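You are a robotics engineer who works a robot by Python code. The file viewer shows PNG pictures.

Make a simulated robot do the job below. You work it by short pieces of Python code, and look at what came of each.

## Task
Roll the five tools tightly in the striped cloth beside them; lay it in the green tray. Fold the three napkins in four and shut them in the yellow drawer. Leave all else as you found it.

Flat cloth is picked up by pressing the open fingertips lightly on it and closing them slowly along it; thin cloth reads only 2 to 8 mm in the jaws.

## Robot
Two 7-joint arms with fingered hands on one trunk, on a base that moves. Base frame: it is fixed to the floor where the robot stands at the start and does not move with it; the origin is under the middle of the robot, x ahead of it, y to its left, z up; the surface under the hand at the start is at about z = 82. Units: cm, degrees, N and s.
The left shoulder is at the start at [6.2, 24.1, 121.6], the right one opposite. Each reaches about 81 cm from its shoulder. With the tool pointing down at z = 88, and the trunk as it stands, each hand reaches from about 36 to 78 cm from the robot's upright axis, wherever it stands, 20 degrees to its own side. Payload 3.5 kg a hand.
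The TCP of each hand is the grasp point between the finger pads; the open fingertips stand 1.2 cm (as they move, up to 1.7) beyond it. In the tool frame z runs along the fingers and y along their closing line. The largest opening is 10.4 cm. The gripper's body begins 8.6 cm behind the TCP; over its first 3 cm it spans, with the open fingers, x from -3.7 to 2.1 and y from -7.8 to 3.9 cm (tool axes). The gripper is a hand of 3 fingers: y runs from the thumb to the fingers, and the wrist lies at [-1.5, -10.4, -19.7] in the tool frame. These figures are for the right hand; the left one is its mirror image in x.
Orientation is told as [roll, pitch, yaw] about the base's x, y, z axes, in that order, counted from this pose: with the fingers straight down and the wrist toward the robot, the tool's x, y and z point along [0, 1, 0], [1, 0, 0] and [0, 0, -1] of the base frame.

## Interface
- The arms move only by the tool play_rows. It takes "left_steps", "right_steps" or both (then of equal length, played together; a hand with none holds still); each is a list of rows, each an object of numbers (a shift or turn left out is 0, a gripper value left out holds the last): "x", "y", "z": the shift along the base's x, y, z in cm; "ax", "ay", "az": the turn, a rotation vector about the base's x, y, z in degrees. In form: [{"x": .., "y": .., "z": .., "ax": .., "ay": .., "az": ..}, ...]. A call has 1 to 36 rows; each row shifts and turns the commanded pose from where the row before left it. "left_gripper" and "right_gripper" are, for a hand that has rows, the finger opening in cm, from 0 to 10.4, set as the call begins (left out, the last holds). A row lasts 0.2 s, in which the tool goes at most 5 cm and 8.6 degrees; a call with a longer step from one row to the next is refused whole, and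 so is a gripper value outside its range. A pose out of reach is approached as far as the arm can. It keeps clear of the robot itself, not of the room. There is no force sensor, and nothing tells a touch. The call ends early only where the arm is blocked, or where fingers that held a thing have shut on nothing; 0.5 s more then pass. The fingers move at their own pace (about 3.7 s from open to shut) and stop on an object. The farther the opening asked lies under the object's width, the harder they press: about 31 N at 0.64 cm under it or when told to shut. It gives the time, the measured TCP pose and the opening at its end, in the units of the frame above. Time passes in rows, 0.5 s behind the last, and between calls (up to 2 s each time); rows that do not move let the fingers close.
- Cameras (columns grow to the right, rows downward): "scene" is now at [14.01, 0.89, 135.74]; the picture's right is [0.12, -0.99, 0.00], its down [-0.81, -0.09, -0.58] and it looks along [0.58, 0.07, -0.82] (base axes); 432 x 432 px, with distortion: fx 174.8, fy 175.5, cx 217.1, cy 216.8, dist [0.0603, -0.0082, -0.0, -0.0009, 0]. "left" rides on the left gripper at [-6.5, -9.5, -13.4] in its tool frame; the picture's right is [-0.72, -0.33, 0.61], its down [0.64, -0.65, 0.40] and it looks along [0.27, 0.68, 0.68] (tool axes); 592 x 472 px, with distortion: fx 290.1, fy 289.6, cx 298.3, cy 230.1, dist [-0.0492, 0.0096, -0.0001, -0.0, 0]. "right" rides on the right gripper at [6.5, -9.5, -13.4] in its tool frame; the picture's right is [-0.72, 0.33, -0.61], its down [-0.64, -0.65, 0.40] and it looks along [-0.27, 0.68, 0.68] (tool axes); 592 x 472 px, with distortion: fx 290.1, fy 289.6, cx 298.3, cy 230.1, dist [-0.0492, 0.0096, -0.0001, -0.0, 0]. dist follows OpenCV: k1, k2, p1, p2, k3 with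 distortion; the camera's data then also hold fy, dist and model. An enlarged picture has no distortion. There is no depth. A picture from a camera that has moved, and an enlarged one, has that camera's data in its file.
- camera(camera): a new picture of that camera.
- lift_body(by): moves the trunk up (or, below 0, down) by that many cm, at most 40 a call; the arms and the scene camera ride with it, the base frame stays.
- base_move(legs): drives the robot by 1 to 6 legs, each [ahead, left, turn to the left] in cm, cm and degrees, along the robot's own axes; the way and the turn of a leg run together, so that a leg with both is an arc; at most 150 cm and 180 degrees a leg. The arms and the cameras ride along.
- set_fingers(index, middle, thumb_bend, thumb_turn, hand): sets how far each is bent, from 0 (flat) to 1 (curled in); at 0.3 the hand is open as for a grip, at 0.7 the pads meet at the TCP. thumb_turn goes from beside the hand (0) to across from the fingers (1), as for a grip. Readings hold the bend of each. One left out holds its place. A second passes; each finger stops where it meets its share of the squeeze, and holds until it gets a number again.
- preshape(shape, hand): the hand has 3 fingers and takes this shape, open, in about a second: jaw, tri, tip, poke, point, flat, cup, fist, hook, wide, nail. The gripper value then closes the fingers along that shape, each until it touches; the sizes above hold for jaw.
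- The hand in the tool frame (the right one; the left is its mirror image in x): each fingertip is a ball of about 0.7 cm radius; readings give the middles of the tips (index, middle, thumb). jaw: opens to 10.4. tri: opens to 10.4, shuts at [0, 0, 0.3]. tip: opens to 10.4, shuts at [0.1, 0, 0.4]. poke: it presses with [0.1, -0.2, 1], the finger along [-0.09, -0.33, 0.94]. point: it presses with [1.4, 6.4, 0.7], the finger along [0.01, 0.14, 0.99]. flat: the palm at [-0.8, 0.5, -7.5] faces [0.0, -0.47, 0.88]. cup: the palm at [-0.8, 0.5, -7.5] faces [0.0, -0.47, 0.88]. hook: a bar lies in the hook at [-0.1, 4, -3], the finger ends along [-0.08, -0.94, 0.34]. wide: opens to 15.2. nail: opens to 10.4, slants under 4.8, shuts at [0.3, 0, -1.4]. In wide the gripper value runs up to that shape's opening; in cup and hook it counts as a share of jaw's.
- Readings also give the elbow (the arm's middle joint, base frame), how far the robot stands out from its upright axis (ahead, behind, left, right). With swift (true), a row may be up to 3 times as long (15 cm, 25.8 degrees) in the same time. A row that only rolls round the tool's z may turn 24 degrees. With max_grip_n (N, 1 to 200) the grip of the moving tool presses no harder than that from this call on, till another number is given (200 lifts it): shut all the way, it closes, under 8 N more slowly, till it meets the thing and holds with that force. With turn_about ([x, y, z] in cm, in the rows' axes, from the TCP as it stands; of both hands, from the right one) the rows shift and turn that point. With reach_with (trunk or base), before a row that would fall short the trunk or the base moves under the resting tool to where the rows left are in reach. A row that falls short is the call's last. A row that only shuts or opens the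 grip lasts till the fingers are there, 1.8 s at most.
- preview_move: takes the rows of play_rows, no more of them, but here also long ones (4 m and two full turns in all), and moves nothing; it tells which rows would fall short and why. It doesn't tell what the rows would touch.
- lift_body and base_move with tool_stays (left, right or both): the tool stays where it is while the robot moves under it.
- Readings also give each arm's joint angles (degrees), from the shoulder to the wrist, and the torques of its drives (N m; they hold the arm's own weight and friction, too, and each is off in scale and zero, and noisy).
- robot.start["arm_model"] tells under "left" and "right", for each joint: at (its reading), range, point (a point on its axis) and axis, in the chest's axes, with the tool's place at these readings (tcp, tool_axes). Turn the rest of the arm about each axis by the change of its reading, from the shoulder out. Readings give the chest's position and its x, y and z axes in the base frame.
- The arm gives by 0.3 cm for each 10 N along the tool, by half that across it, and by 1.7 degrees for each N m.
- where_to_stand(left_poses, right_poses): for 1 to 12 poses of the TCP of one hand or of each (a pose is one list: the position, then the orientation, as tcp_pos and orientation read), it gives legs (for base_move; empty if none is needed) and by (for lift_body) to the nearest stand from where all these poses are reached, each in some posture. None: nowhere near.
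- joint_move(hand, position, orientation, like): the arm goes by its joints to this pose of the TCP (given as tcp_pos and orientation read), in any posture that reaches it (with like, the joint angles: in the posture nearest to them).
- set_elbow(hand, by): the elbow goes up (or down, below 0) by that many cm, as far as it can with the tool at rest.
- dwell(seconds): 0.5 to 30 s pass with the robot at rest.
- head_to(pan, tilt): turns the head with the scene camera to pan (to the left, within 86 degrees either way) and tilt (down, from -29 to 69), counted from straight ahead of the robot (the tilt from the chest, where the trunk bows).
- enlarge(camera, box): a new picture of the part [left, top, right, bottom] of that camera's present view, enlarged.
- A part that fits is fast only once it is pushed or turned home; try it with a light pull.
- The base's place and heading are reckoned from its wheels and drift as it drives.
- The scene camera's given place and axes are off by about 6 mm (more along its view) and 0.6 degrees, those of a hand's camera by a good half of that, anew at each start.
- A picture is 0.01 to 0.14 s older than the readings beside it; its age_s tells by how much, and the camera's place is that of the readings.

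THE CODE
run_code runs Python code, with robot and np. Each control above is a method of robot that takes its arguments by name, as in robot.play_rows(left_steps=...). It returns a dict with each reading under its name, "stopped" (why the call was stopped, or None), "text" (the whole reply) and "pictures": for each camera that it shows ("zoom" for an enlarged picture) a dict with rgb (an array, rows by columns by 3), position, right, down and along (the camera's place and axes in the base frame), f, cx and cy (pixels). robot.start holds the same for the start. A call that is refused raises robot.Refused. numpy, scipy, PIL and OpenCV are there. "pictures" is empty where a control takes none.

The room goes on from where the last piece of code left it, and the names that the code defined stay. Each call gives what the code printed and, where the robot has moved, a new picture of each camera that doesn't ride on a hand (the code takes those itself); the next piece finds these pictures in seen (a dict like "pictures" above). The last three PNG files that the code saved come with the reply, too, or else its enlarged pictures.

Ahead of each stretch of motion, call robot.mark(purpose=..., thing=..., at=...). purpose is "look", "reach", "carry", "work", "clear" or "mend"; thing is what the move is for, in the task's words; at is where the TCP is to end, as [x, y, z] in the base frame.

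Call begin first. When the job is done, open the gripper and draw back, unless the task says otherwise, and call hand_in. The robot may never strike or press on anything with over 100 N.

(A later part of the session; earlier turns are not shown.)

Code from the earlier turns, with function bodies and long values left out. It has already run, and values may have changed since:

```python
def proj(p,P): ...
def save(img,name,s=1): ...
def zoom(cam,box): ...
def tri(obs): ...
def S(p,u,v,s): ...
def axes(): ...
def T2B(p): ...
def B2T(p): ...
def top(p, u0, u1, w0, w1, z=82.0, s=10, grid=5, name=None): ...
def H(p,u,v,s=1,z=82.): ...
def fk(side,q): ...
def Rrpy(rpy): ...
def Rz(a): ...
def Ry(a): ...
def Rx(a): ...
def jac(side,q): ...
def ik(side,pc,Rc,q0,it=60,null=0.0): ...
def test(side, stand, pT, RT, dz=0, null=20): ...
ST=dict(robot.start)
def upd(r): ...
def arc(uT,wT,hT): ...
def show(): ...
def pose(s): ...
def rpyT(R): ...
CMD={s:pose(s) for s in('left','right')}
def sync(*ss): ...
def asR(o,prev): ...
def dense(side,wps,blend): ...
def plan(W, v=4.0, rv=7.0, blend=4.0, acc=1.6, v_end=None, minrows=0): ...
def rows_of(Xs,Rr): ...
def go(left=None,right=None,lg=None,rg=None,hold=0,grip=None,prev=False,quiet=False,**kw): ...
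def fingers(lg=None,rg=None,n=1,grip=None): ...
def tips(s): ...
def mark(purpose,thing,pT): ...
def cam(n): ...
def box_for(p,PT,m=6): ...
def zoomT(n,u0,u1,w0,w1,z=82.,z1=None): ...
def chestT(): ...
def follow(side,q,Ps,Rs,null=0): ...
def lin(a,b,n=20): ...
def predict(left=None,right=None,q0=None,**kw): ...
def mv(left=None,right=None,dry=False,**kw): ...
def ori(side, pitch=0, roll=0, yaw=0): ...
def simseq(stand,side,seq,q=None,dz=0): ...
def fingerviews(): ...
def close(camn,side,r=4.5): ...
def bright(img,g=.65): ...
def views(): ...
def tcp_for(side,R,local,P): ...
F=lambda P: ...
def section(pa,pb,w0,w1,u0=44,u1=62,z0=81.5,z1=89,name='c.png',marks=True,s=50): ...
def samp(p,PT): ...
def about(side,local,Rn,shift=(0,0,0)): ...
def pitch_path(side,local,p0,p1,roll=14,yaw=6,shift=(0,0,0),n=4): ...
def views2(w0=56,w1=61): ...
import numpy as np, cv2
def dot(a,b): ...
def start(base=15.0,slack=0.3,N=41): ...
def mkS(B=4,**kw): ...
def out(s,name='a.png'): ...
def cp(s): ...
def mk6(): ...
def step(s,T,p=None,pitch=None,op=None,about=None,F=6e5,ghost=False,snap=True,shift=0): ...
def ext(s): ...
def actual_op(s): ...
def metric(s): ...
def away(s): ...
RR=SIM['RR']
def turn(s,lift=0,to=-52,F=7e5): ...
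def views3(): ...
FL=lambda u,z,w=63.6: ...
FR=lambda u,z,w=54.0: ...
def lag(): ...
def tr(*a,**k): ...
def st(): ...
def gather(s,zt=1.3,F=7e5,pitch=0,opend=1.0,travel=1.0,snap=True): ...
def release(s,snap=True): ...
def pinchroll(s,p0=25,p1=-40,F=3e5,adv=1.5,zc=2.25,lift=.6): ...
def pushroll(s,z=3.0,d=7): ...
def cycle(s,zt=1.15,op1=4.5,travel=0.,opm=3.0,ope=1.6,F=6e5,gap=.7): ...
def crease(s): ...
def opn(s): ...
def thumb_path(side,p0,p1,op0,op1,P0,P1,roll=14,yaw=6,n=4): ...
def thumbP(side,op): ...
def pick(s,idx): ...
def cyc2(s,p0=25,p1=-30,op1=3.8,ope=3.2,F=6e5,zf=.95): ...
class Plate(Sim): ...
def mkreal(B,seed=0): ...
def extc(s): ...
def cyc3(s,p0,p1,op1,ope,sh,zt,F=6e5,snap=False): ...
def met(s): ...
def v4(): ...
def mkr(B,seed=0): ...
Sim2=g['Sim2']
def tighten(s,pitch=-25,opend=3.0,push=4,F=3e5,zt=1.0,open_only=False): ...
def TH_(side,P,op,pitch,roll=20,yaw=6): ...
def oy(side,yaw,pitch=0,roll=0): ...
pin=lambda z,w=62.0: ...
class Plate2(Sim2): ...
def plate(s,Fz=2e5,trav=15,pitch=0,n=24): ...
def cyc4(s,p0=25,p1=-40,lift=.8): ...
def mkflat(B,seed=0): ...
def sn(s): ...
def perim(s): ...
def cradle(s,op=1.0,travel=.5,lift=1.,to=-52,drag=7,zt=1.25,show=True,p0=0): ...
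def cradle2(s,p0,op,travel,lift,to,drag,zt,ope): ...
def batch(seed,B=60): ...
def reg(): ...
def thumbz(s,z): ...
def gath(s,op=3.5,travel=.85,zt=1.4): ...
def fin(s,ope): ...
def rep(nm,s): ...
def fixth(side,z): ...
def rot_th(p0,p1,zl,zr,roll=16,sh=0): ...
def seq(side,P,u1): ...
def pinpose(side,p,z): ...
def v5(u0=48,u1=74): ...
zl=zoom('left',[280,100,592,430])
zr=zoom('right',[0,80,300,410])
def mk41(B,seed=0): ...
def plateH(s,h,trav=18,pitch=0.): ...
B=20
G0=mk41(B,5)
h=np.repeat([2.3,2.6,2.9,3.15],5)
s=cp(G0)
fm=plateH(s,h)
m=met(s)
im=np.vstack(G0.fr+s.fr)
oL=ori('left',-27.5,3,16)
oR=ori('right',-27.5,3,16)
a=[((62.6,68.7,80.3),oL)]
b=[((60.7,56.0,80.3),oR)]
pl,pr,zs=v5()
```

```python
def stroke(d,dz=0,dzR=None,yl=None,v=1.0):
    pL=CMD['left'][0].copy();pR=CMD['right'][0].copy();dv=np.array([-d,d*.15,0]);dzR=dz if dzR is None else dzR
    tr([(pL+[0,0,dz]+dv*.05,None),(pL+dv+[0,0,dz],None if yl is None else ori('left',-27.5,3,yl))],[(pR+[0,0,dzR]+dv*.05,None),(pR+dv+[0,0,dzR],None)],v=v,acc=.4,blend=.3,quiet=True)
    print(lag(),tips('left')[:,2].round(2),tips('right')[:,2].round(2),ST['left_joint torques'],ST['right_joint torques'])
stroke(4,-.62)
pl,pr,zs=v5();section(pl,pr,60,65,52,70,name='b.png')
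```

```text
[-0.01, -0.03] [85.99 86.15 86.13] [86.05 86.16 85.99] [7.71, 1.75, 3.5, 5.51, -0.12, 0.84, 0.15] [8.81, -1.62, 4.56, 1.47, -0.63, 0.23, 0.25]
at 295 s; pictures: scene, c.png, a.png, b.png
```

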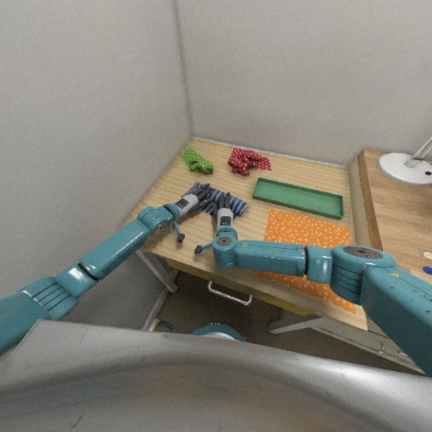

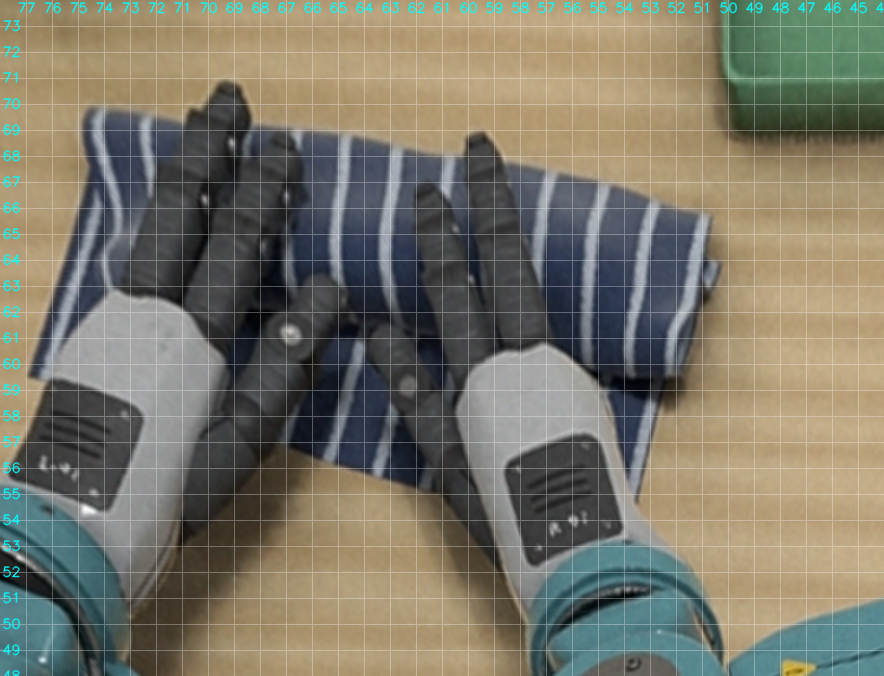

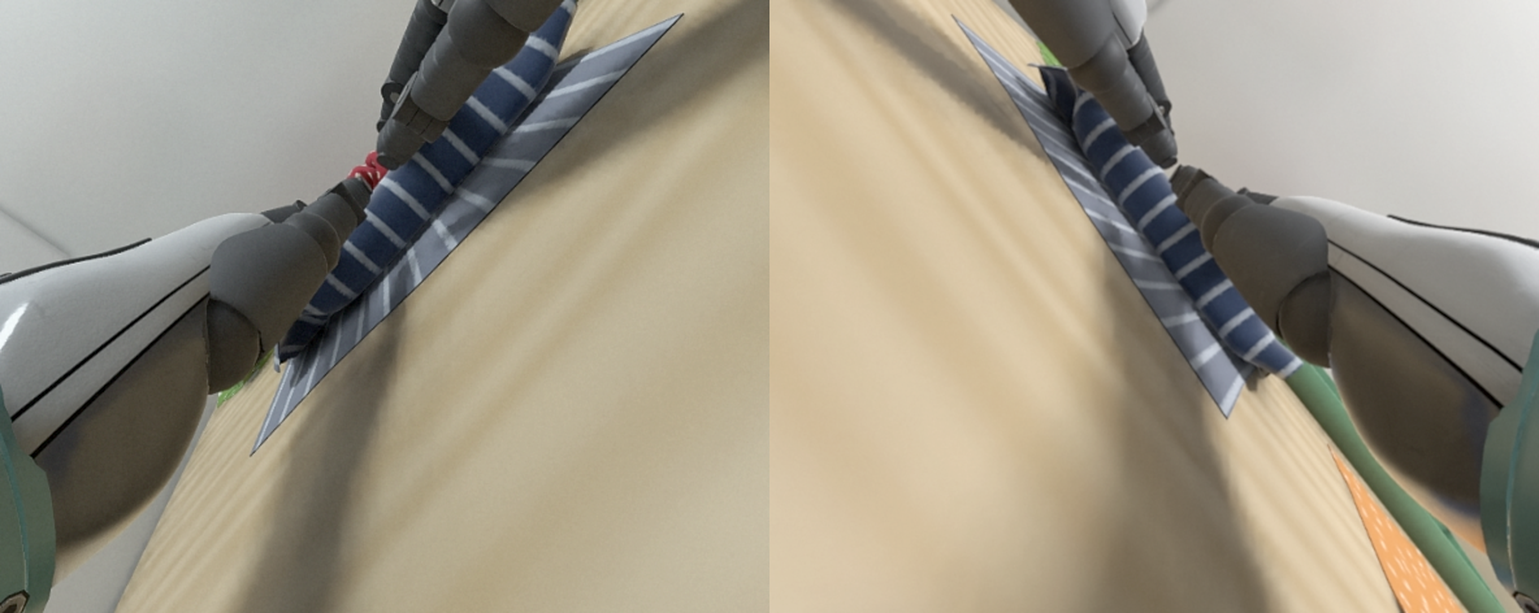

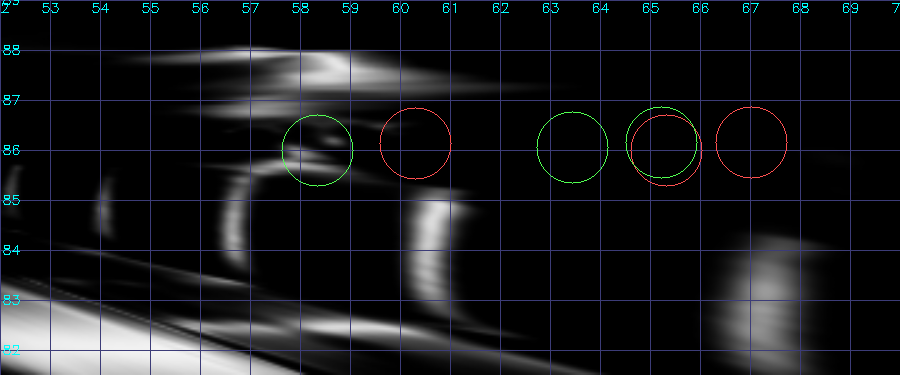

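```python
pL=CMD['left'][0].copy();pR=CMD['right'][0].copy()
tr([(pL+[3.6,-.55,0],None),(pL+[3.7,-.55,-.45],None)],[(pR+[3.6,-.4,0],None),(pR+[3.7,-.4,-.45],None)],v=1.6,acc=.6,blend=.3,quiet=True)
print(lag(),tips('left')[:,2].round(2),tips('right')[:,2].round(2),ST['left_joint torques'],ST['right_joint torques'])
stroke(3,0,v=.8)
pl,pr,zs=v5();section(pl,pr,60,65,52,70,name='b.png')
```

```text
[0.11, 0.07] [85.67 85.83 85.9 ] [85.72 85.82 85.65] [7.86, 0.86, 2.76, 4.8, -0.1, 0.45, 0.05] [9.13, -1.21, 3.81, 1.13, -0.64, 0.32, 0.33]
[0.04, 0.01] [85.59 85.75 85.62] [85.64 85.75 85.56] [8.6, 0.73, 3.16, 5.14, 0.04, 0.8, 0.09] [9.37, -0.88, 4.32, 1.85, -0.66, 0.32, 0.24]
at 298 s; pictures: scene, c.png, a.png, b.png
```

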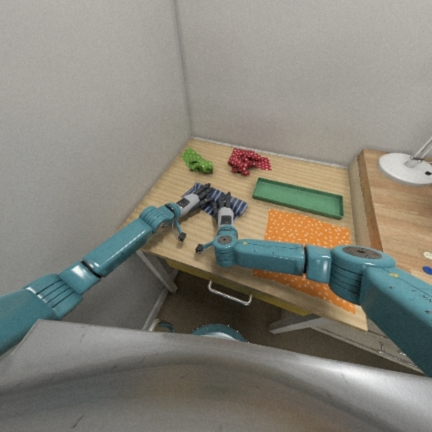

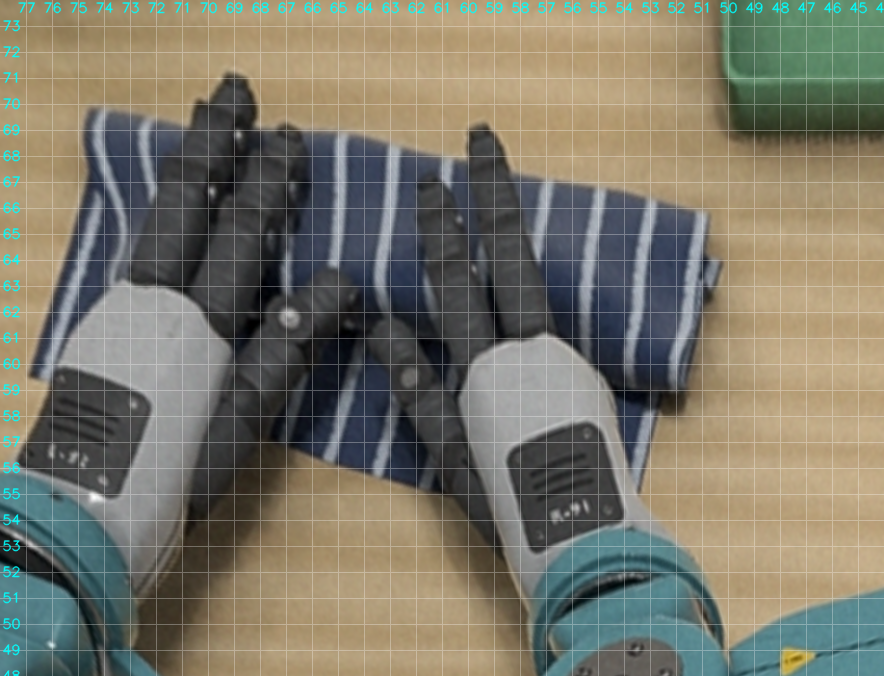

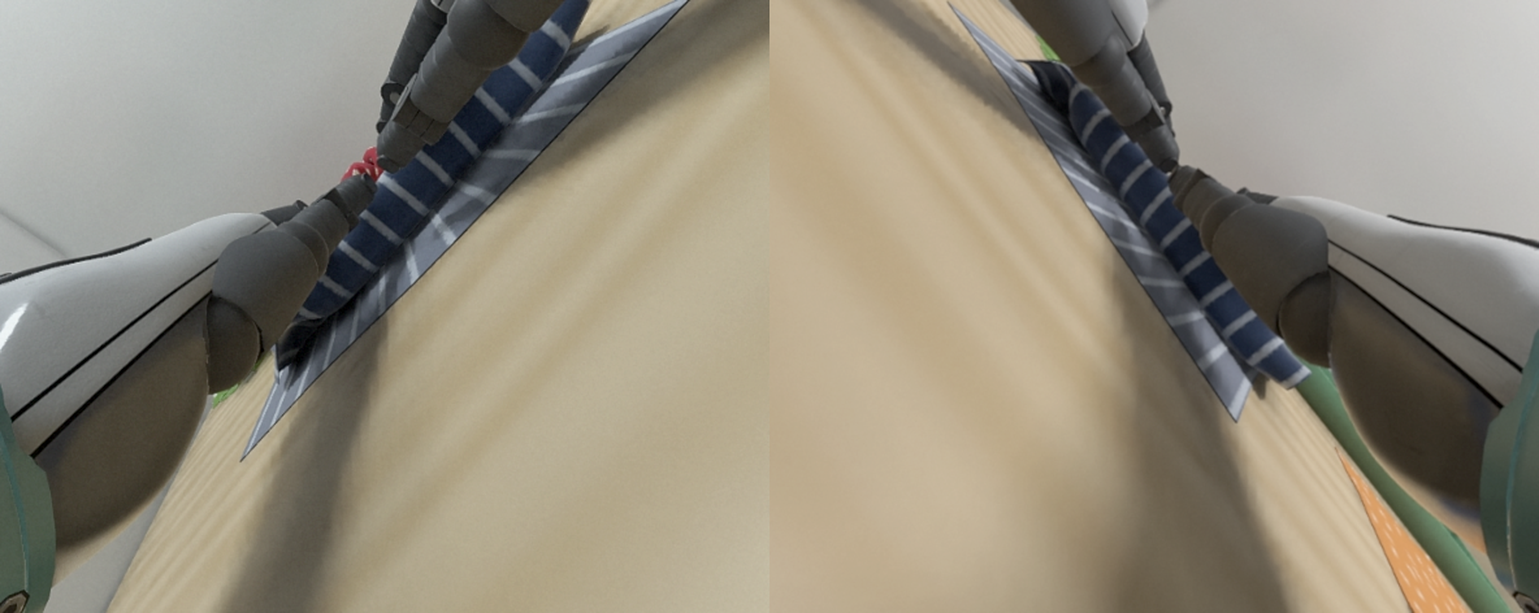

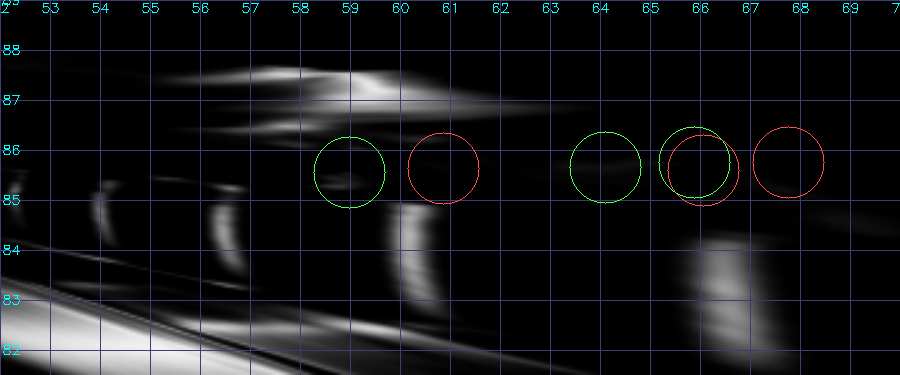

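```python
pL=CMD['left'][0].copy();pR=CMD['right'][0].copy()
oL=ori('left',8,3,-3);oR=ori('right',8,4,14)
a=[(pL+[0,0,3],None),((65,71.5,89.5),ori('left',-8,3,2))];b=[(pR+[0,0,3],None),((62.5,53.5,89.5),ori('right',-8,4,14))]
mv(a,b,dry=True)
mark('reach','striped cloth roll',(66,62,84))
tr(a,b,v=2.2,acc=.7,blend=2,quiet=True)
for sd in('left','right'): upd(robot.preshape(shape='jaw',hand=sd))
show()
pl,pr,zs=v5();zl=zoom('left',[200,150,592,472]);zr=zoom('right',[0,150,392,472]);save(np.hstack([bright(zl['rgb'],.7),bright(zr['rgb'],.7)]),'a.png',1.3)
save(np.vstack([section(zl,zr,w,w+4,54,72,name=None) for w in (56,60,64.5)]),'b.png')
```

```text
left q [ 47.  18. -32.  83.  27. -64.  15.] elb end [ 25.  80. 101.] max w 82.3 min z 95.8 err 0.0
right q [ 68.  18. -79.  92.  20. -77.  76.] elb end [ 45.  21. 108.] max w 24.8 min z 101.2 err 0.0
7 rows: every row is in reach
left fingertips at the last pose, as now bent (base frame): [[100.9, 15.2, 93.3], [103.1, 16.4, 92.8], [95.8, 15.5, 95.1]]
right fingertips at the last pose, as now bent (base frame): [[90.8, 6.1, 93.3], [91.0, 3.6, 92.8], [87.8, 10.2, 95.1]]
t 302.6 stop None | base [ 7.1 43. ] 13.2 out [71.0, 24.0, 39.0, 37.0] chest [ 11.   43.8 121.9]
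  left [65.1  71.45 89.54] [-3.  -8.  -2.1] w 10.13 [0.31, 0.3, 0.3, 0.97] elb [ 26.  80. 101.] q [ 47.  18. -32.  82.  27. -64.  15.]
  right [62.51 53.51 89.5 ] [ 1.9 -7.9 14.2] w 9.9 [0.31, 0.29, 0.32, 0.85] elb [ 45.  21. 108.] q [ 68.  18. -79.  92.  20. -77.  76.]
at 303 s; pictures: scene, c.png, a.png, b.png
```

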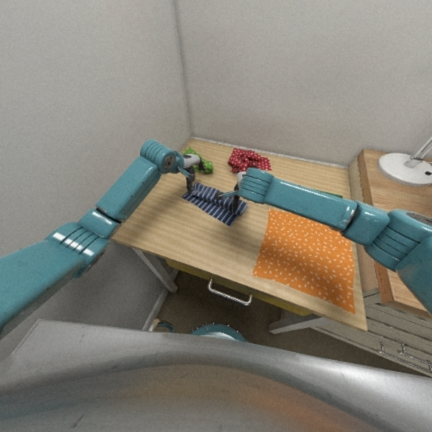

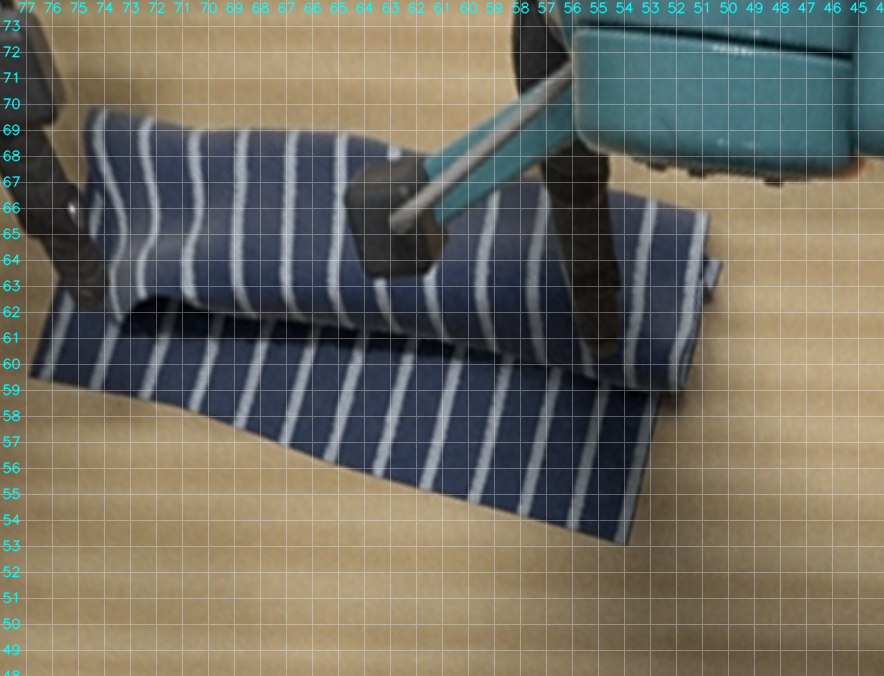

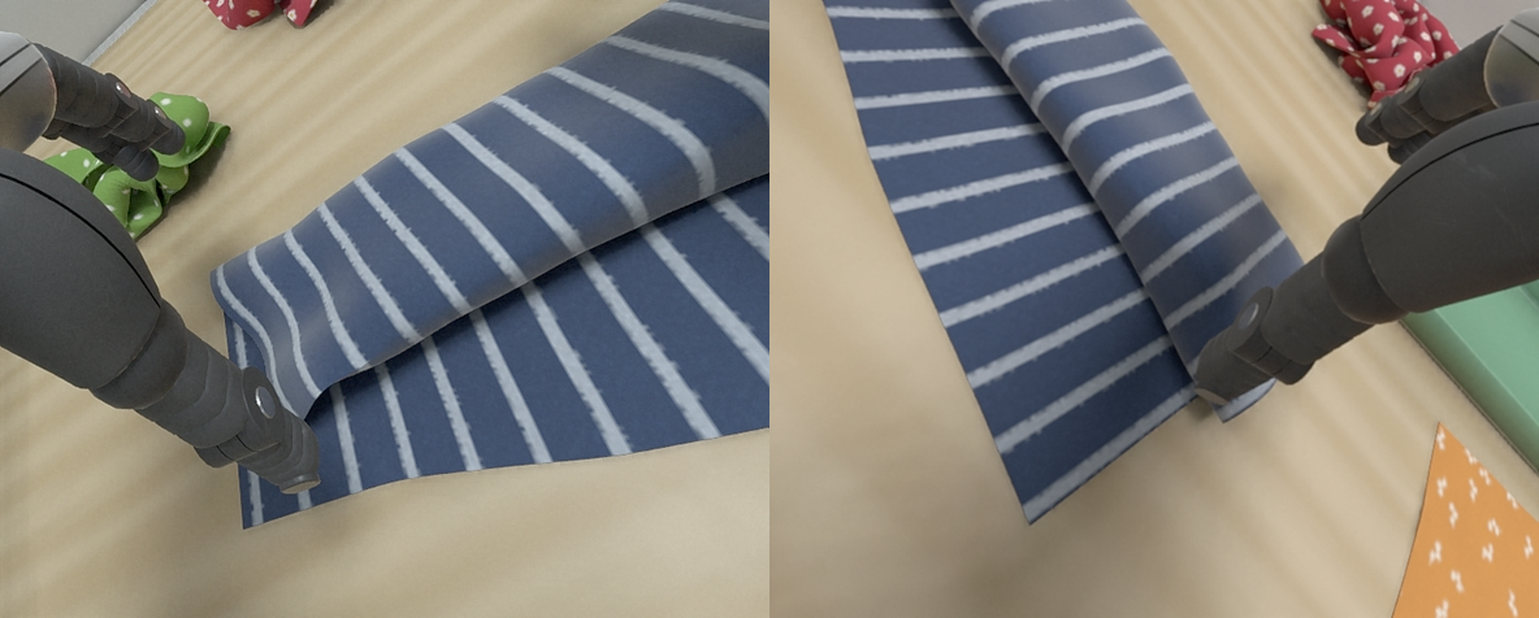

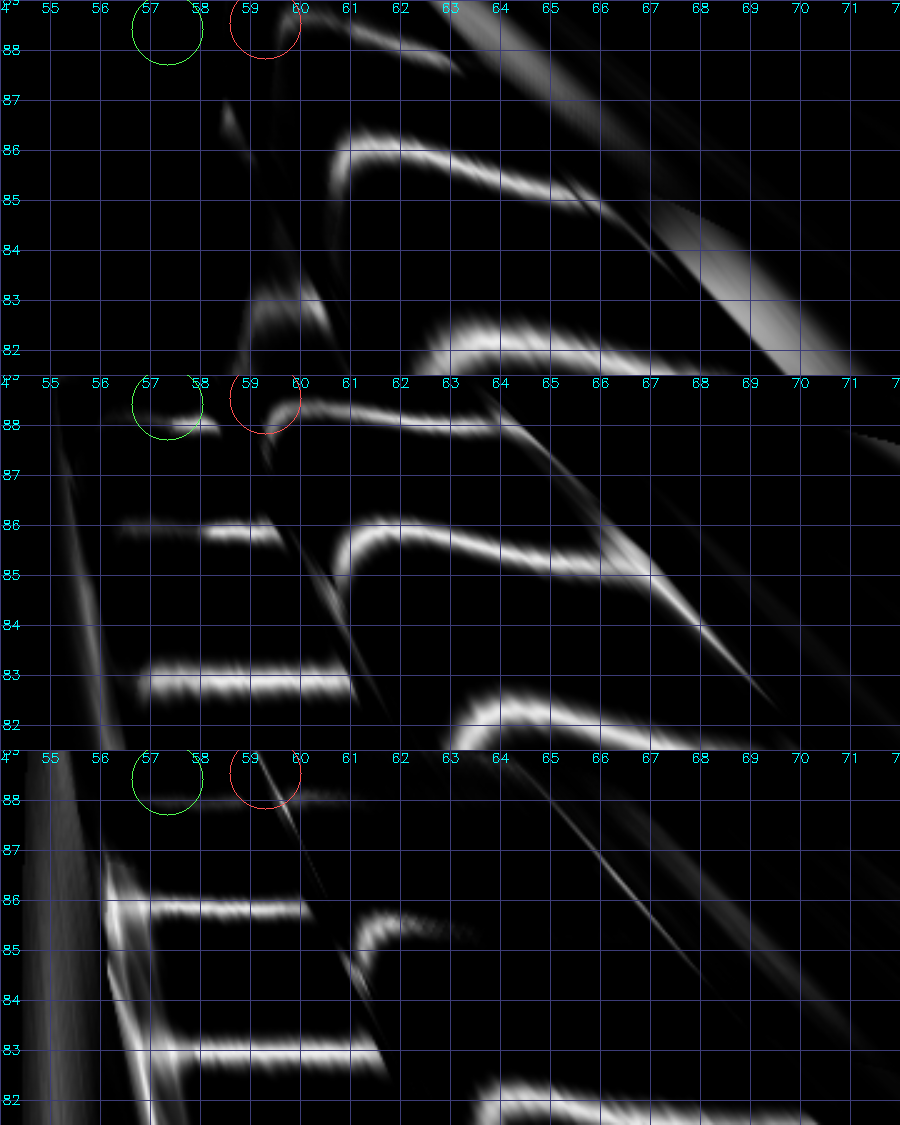

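```python
oL=ori('left',4,3,-3);oR=ori('right',4,4,10)
a=[((67.6,72.3,87.5),ori('left',2,3,-3)),((68.25,72.4,85.5),oL),((68.25,72.4,83.4),oL)];b=[((64.6,53.1,87.5),ori('right',2,4,11)),((65.05,53.0,85.5),oR),((65.05,53.0,83.36),oR)]
mv(a,b,dry=True,v=.6)
tr(a,b,lg=3.4,rg=3.4,grip=12,v=.6,acc=.4,blend=.8,quiet=True);st()
pl,pr,zs=v5()
```

```text
left q [ 58.   8. -35.  49.  28. -60.  11.] elb end [ 31.  76. 105.] max w 80.3 min z 100.9 err 0.0
right q [ 66.  13. -77.  72.  31. -67.  69.] elb end [ 45.  23. 107.] max w 23.2 min z 106.9 err 0.0
13 rows: every row is in reach
left fingertips at the last pose, as now bent (base frame): [[102.1, 16.8, 82.8], [102.9, 18.3, 82.6], [92.4, 23.6, 83.6]]
right fingertips at the last pose, as now bent (base frame): [[89.0, 4.6, 82.6], [88.7, 2.9, 82.4], [79.3, 9.4, 83.5]]
3.34 3.53 [0.07, 0.05] [[70.78, 82.89], [70.69, 82.79], [65.78, 83.26]] [[67.3, 82.94], [67.55, 82.7], [62.58, 83.25]] None
at 306 s; pictures: scene, c.png, a.png
```

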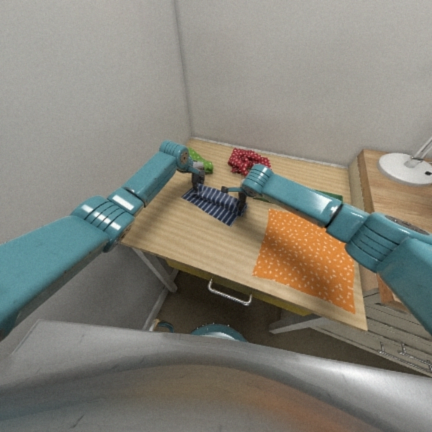

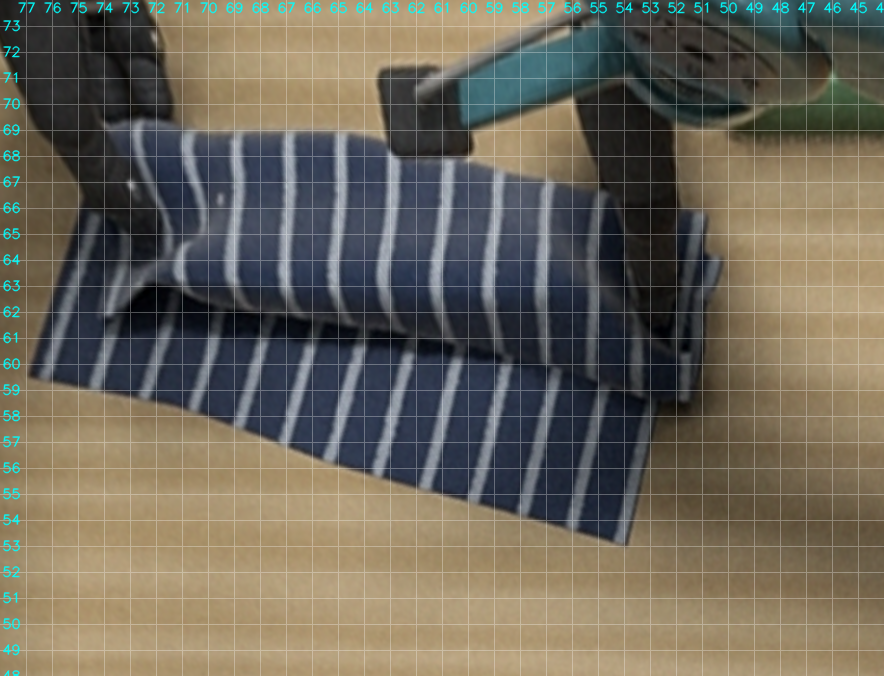

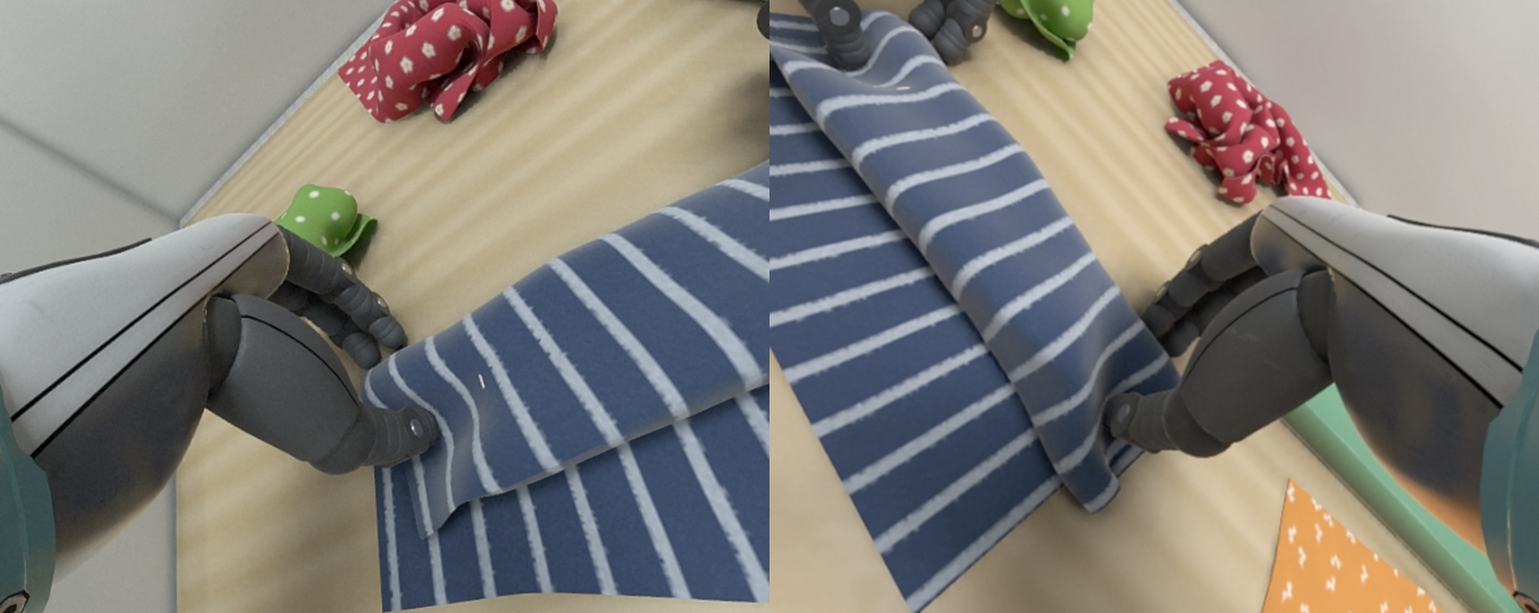

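```python
pL=CMD['left'][0].copy();pR=CMD['right'][0].copy()
mark('work','striped cloth roll',pR+[-12.8,2,.6])
tr([(pL+[-1.1,0,-.05],ori('left',2,3,-3))],[(pR+[-1.2,0,-.05],ori('right',2,4,10))],lg=0,rg=0,grip=9,v=.17,acc=.2,hold=2,quiet=True);st()
pL0=CMD['left'][0].copy();pR0=CMD['right'][0].copy()
dd=np.array([-.985,.15,0])
def FP(side,d,z,p,out=0):
    P=(pL0 if side=='left' else pR0)+dd*d+[0,out*(1 if side=='left' else -1),0];P[2]=z
    return (P,ori(side,p,3,-4) if side=='left' else ori(side,p,4,10))
K1=[(.4,85,-3,.1),(2.3,86.8,-12,.2),(5.8,87.3,-24,.2)];K2=[(9.3,86.8,-35,.2),(12,85.4,-43,.2),(13,84.1,-46,.1)]
mv([FP('left',*k) for k in K1+K2],[FP('right',*k) for k in K1+K2],dry=True)
tr([FP('left',*k) for k in K1],[FP('right',*k) for k in K1],grip=12,v=1.0,rv=4,acc=.4,blend=1,quiet=True);st()
pl,pr,zs=v5()
```

```text
0.0 0.8 [0.14, 0.33] [[67.75, 82.93], [67.45, 83.03], [66.48, 83.06]] [[64.92, 83.2], [64.48, 83.14], [62.11, 83.44]] None
left q [  1.  20. -14. 100.  -8.  -7.  31.] elb end [ 5. 77. 93.] max w 81.4 min z 93.0 err 0.0
right q [  51.    6. -107.   93.  -37. -101.  102.] elb end [ 39.  25. 100.] max w 25.0 min z 99.5 err 0.0
10 rows: every row is in reach
left fingertips at the last pose, as now bent (base frame): [[87.5, 29.2, 84.2], [88.1, 30.7, 83.9], [86.9, 30.1, 83.3]]
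right fingertips at the last pose, as now bent (base frame): [[74.5, 16.0, 84.6], [73.3, 14.7, 84.2], [72.4, 16.5, 82.6]]
0.0 0.0 [-0.03, -0.04] [[62.1, 87.16], [61.83, 87.03], [60.97, 86.59]] [[58.64, 87.06], [58.49, 86.95], [57.34, 86.59]] None
at 312 s; pictures: scene, c.png, a.png
```

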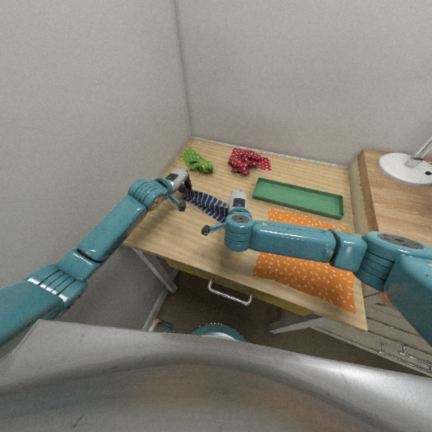

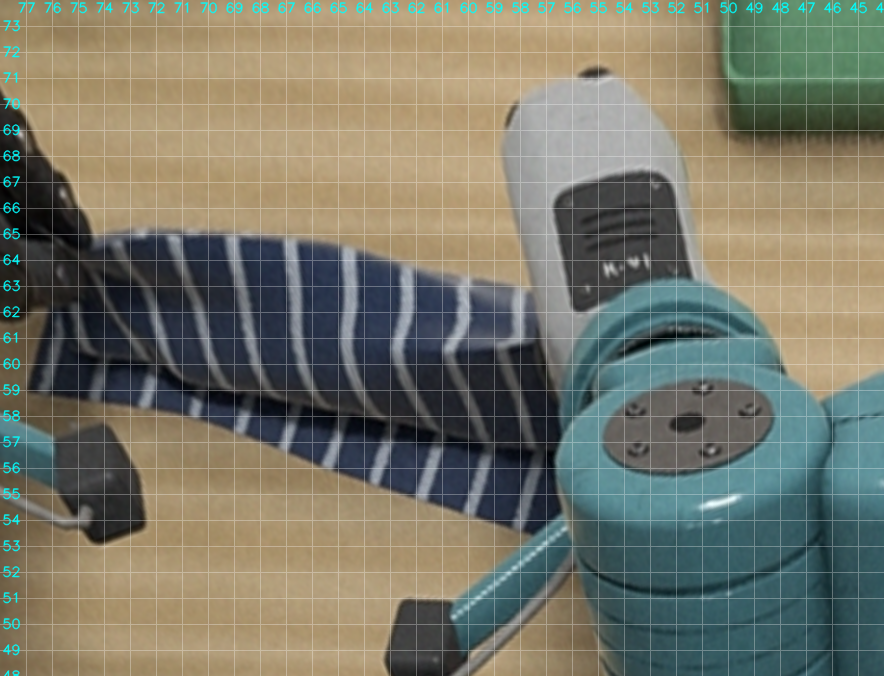

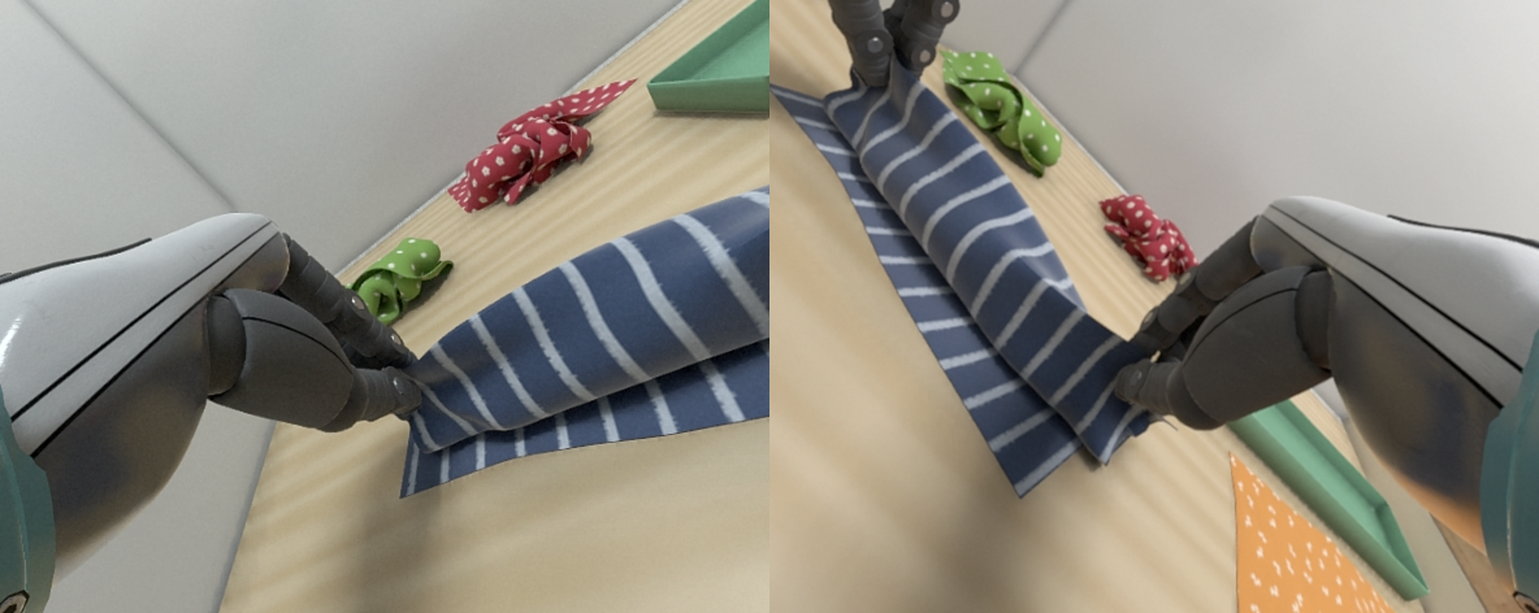

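```python
K2=[(9.3,86.9,-35,.3),(12,85.6,-43,.3),(13.2,84.3,-46,.2)]
tr([FP('left',*k) for k in K2],[FP('right',*k) for k in K2],v=1.0,rv=4,acc=.4,blend=1,quiet=True);st()
pl,pr,zs=v5(42,68);section(pl,pr,61,66,46,64,name='b.png')
```

```text
0.0 0.0 [0.0, 0.0] [[54.65, 84.32], [54.52, 84.19], [53.9, 83.45]] [[51.4, 84.29], [51.32, 84.16], [50.33, 83.39]] None
at 314 s; pictures: scene, c.png, a.png, b.png
```

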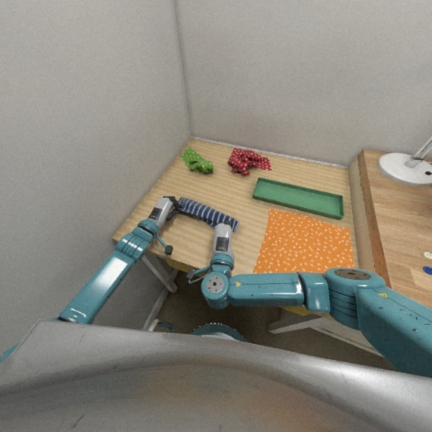

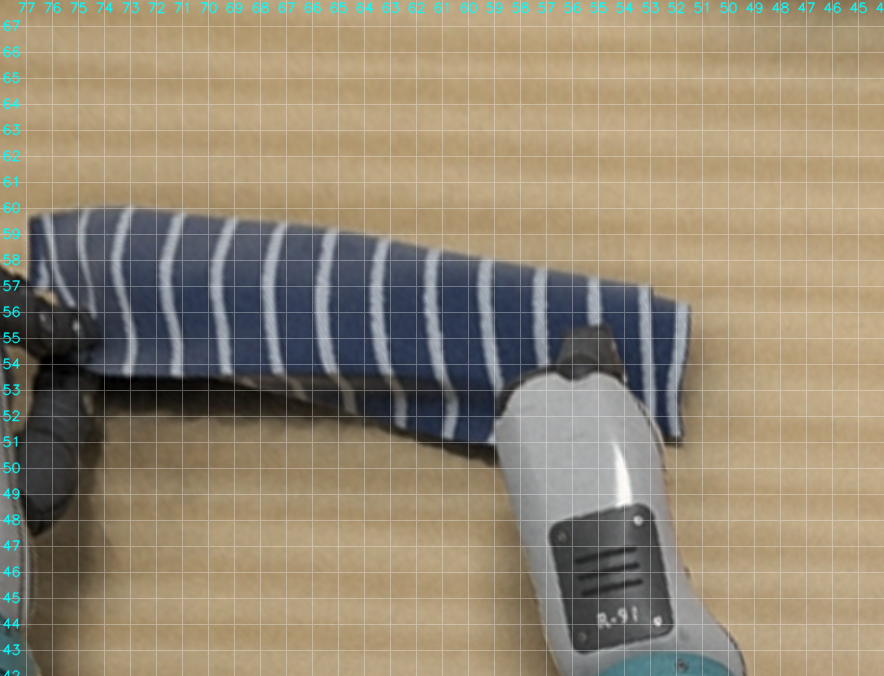

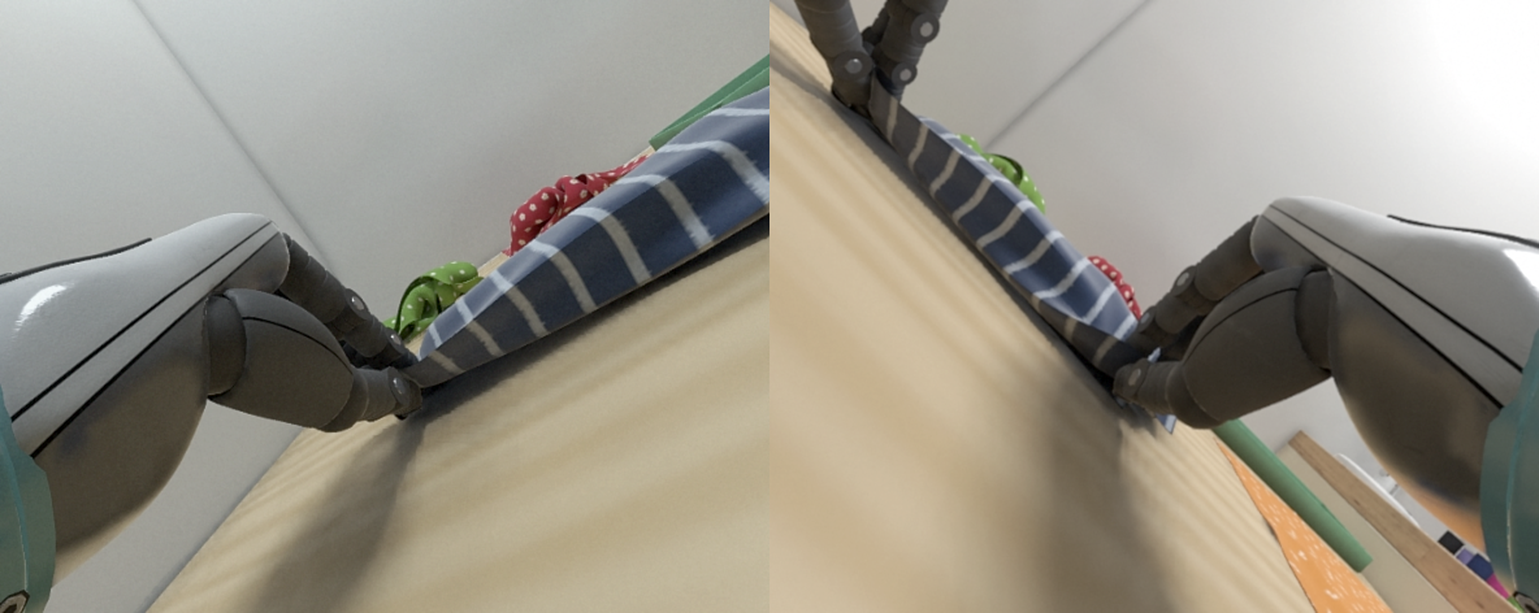

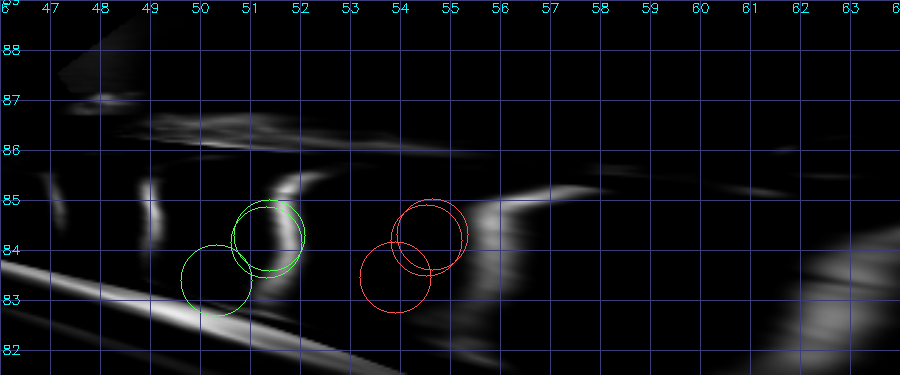

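```python
def TH2(side,P,op,p):
    Rn=ori(side,p,3,-4) if side=='left' else ori(side,p,4,10)
    return (tcp_for(side,Rn,(0,-(op+1.5)/2,.3),P),Rn)
PL=tips('left')[2].copy();PR=tips('right')[2].copy();print(PL,PR)
def seq(side,P,dw):
    return [TH2(side,P+[-.2,dw*.2,.05],1.9,-42),TH2(side,P+[-.6,dw*.5,.05],3.9,-35),TH2(side,P+[-1.0,dw*.8,0],5.8,-27),TH2(side,P+[-1.2,dw,0],7.4,-20)]
a=seq('left',PL,0);b=seq('right',PR,-.5)
mv(a,b,dry=True,rv=2.4,v=.5,blend=.5)
mark('reach','striped cloth roll',(55,64,83.3))
tr(a,b,lg=7.4,rg=7.4,grip=12,rv=2.4,v=.5,blend=.5,quiet=True);st()
pl,pr,zs=v5(42,68);section(pl,pr,61,66,46,64,name='b.png')
```

```text
[53.90038814 74.5552489  83.45308715] [50.33229409 54.90491403 83.39123523]
left q [ 22.  30. -27. 104.  14. -48.  28.] elb end [13. 84. 96.] max w 83.6 min z 92.9 err 0.0
right q [ 51.  12. -84. 102. -12. -91.  86.] elb end [ 40.  23. 100.] max w 24.0 min z 97.9 err 0.0
12 rows: every row is in reach
left fingertips at the last pose, as now bent (base frame): [[89.5, 28.4, 85.0], [90.2, 29.8, 85.0], [88.9, 29.4, 84.6]]
right fingertips at the last pose, as now bent (base frame): [[76.0, 15.3, 84.9], [74.9, 14.0, 84.8], [74.5, 15.5, 84.5]]
7.26 7.34 [0.01, 0.03] [[61.04, 86.44], [61.03, 86.31], [52.71, 83.4]] [[57.21, 86.29], [57.56, 86.31], [49.11, 83.42]] None
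at 317 s; pictures: scene, c.png, a.png, b.png
```

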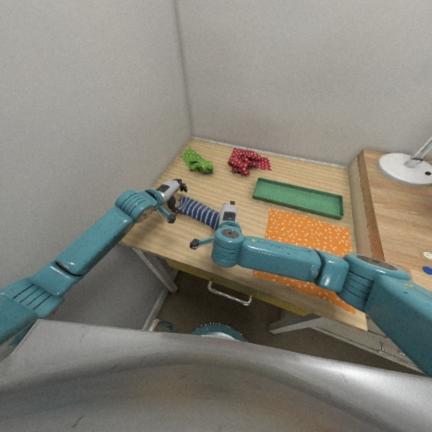

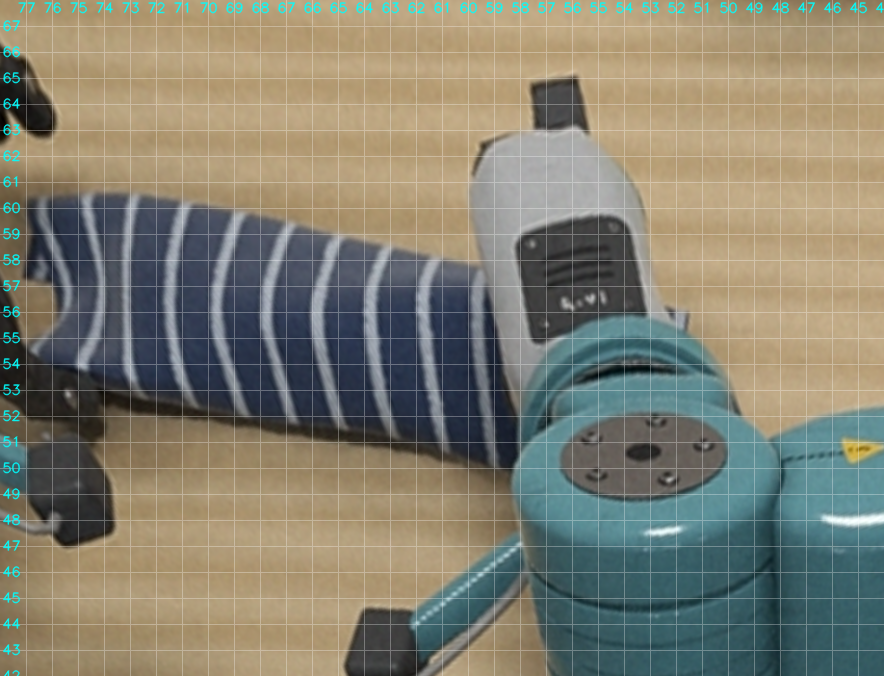

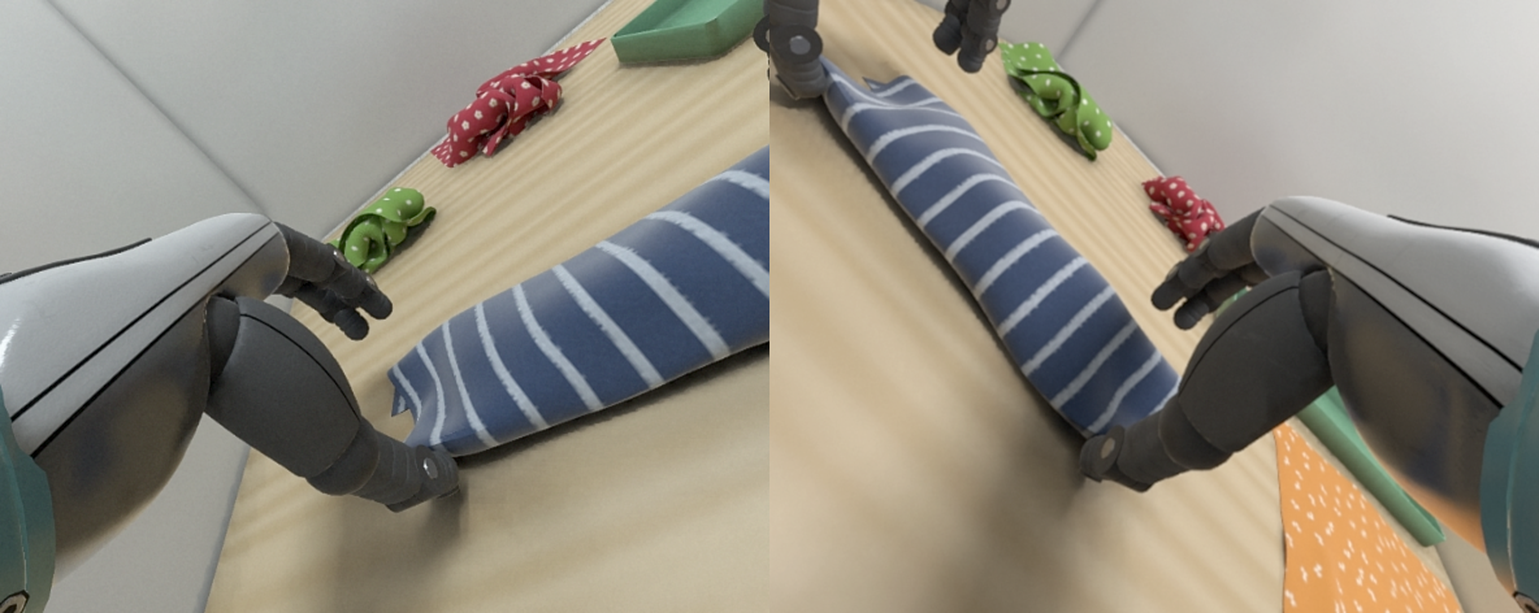

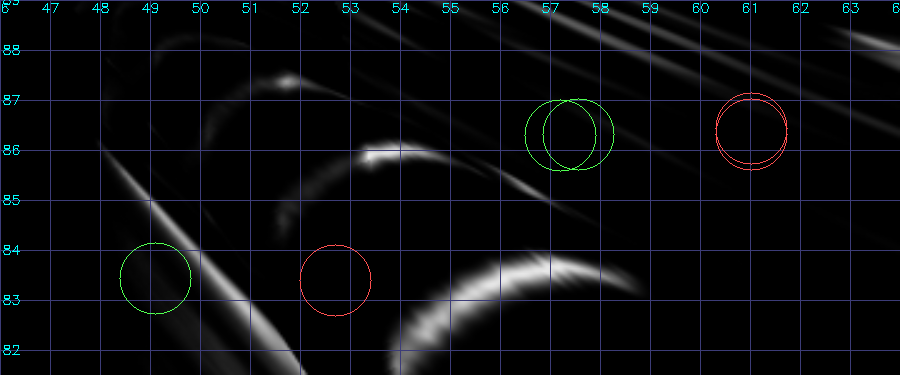

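```python
oL=ori('left',0,3,-6);oR=ori('right',0,4,10)
a=[((57.05,74.4,84.0),ori('left',-8,3,-6)),((57.1,74.3,83.25),oL)];b=[((53.4,54.5,84.0),ori('right',-8,4,10)),((53.4,54.5,83.2),oR)]
mv(a,b,dry=True,rv=4,v=.6)
tr(a,b,rv=4,v=.6,blend=.3,quiet=True);st()
tr([((57.0,74.3,83.25),oL)],[((53.3,54.5,83.2),oR)],lg=0,rg=0,grip=10,v=.02,acc=.1,hold=10,quiet=True);st()
pl,pr,zs=v5(42,68)
```

```text
left q [ 35.  26. -33.  93.  24. -69.  26.] elb end [20. 83. 98.] max w 83.8 min z 96.7 err 0.0
right q [ 52.  13. -74.  97.  11. -86.  78.] elb end [ 41.  22. 101.] max w 22.6 min z 100.1 err 0.0
6 rows: every row is in reach
left fingertips at the last pose, as now bent (base frame): [[92.9, 25.7, 82.9], [93.7, 27.2, 82.8], [85.4, 30.5, 83.0]]
right fingertips at the last pose, as now bent (base frame): [[79.2, 13.0, 82.8], [78.5, 11.4, 82.7], [70.9, 16.2, 82.9]]
7.27 7.34 [0.06, 0.07] [[61.55, 82.95], [61.45, 82.85], [52.7, 82.97]] [[57.65, 82.92], [57.98, 82.82], [49.04, 82.98]] None
0.0 0.28 [0.07, 0.03] [[57.48, 82.99], [57.33, 82.86], [55.88, 82.91]] [[53.66, 82.74], [53.86, 82.75], [51.67, 83.0]] None
at 326 s; pictures: scene, c.png, a.png
```

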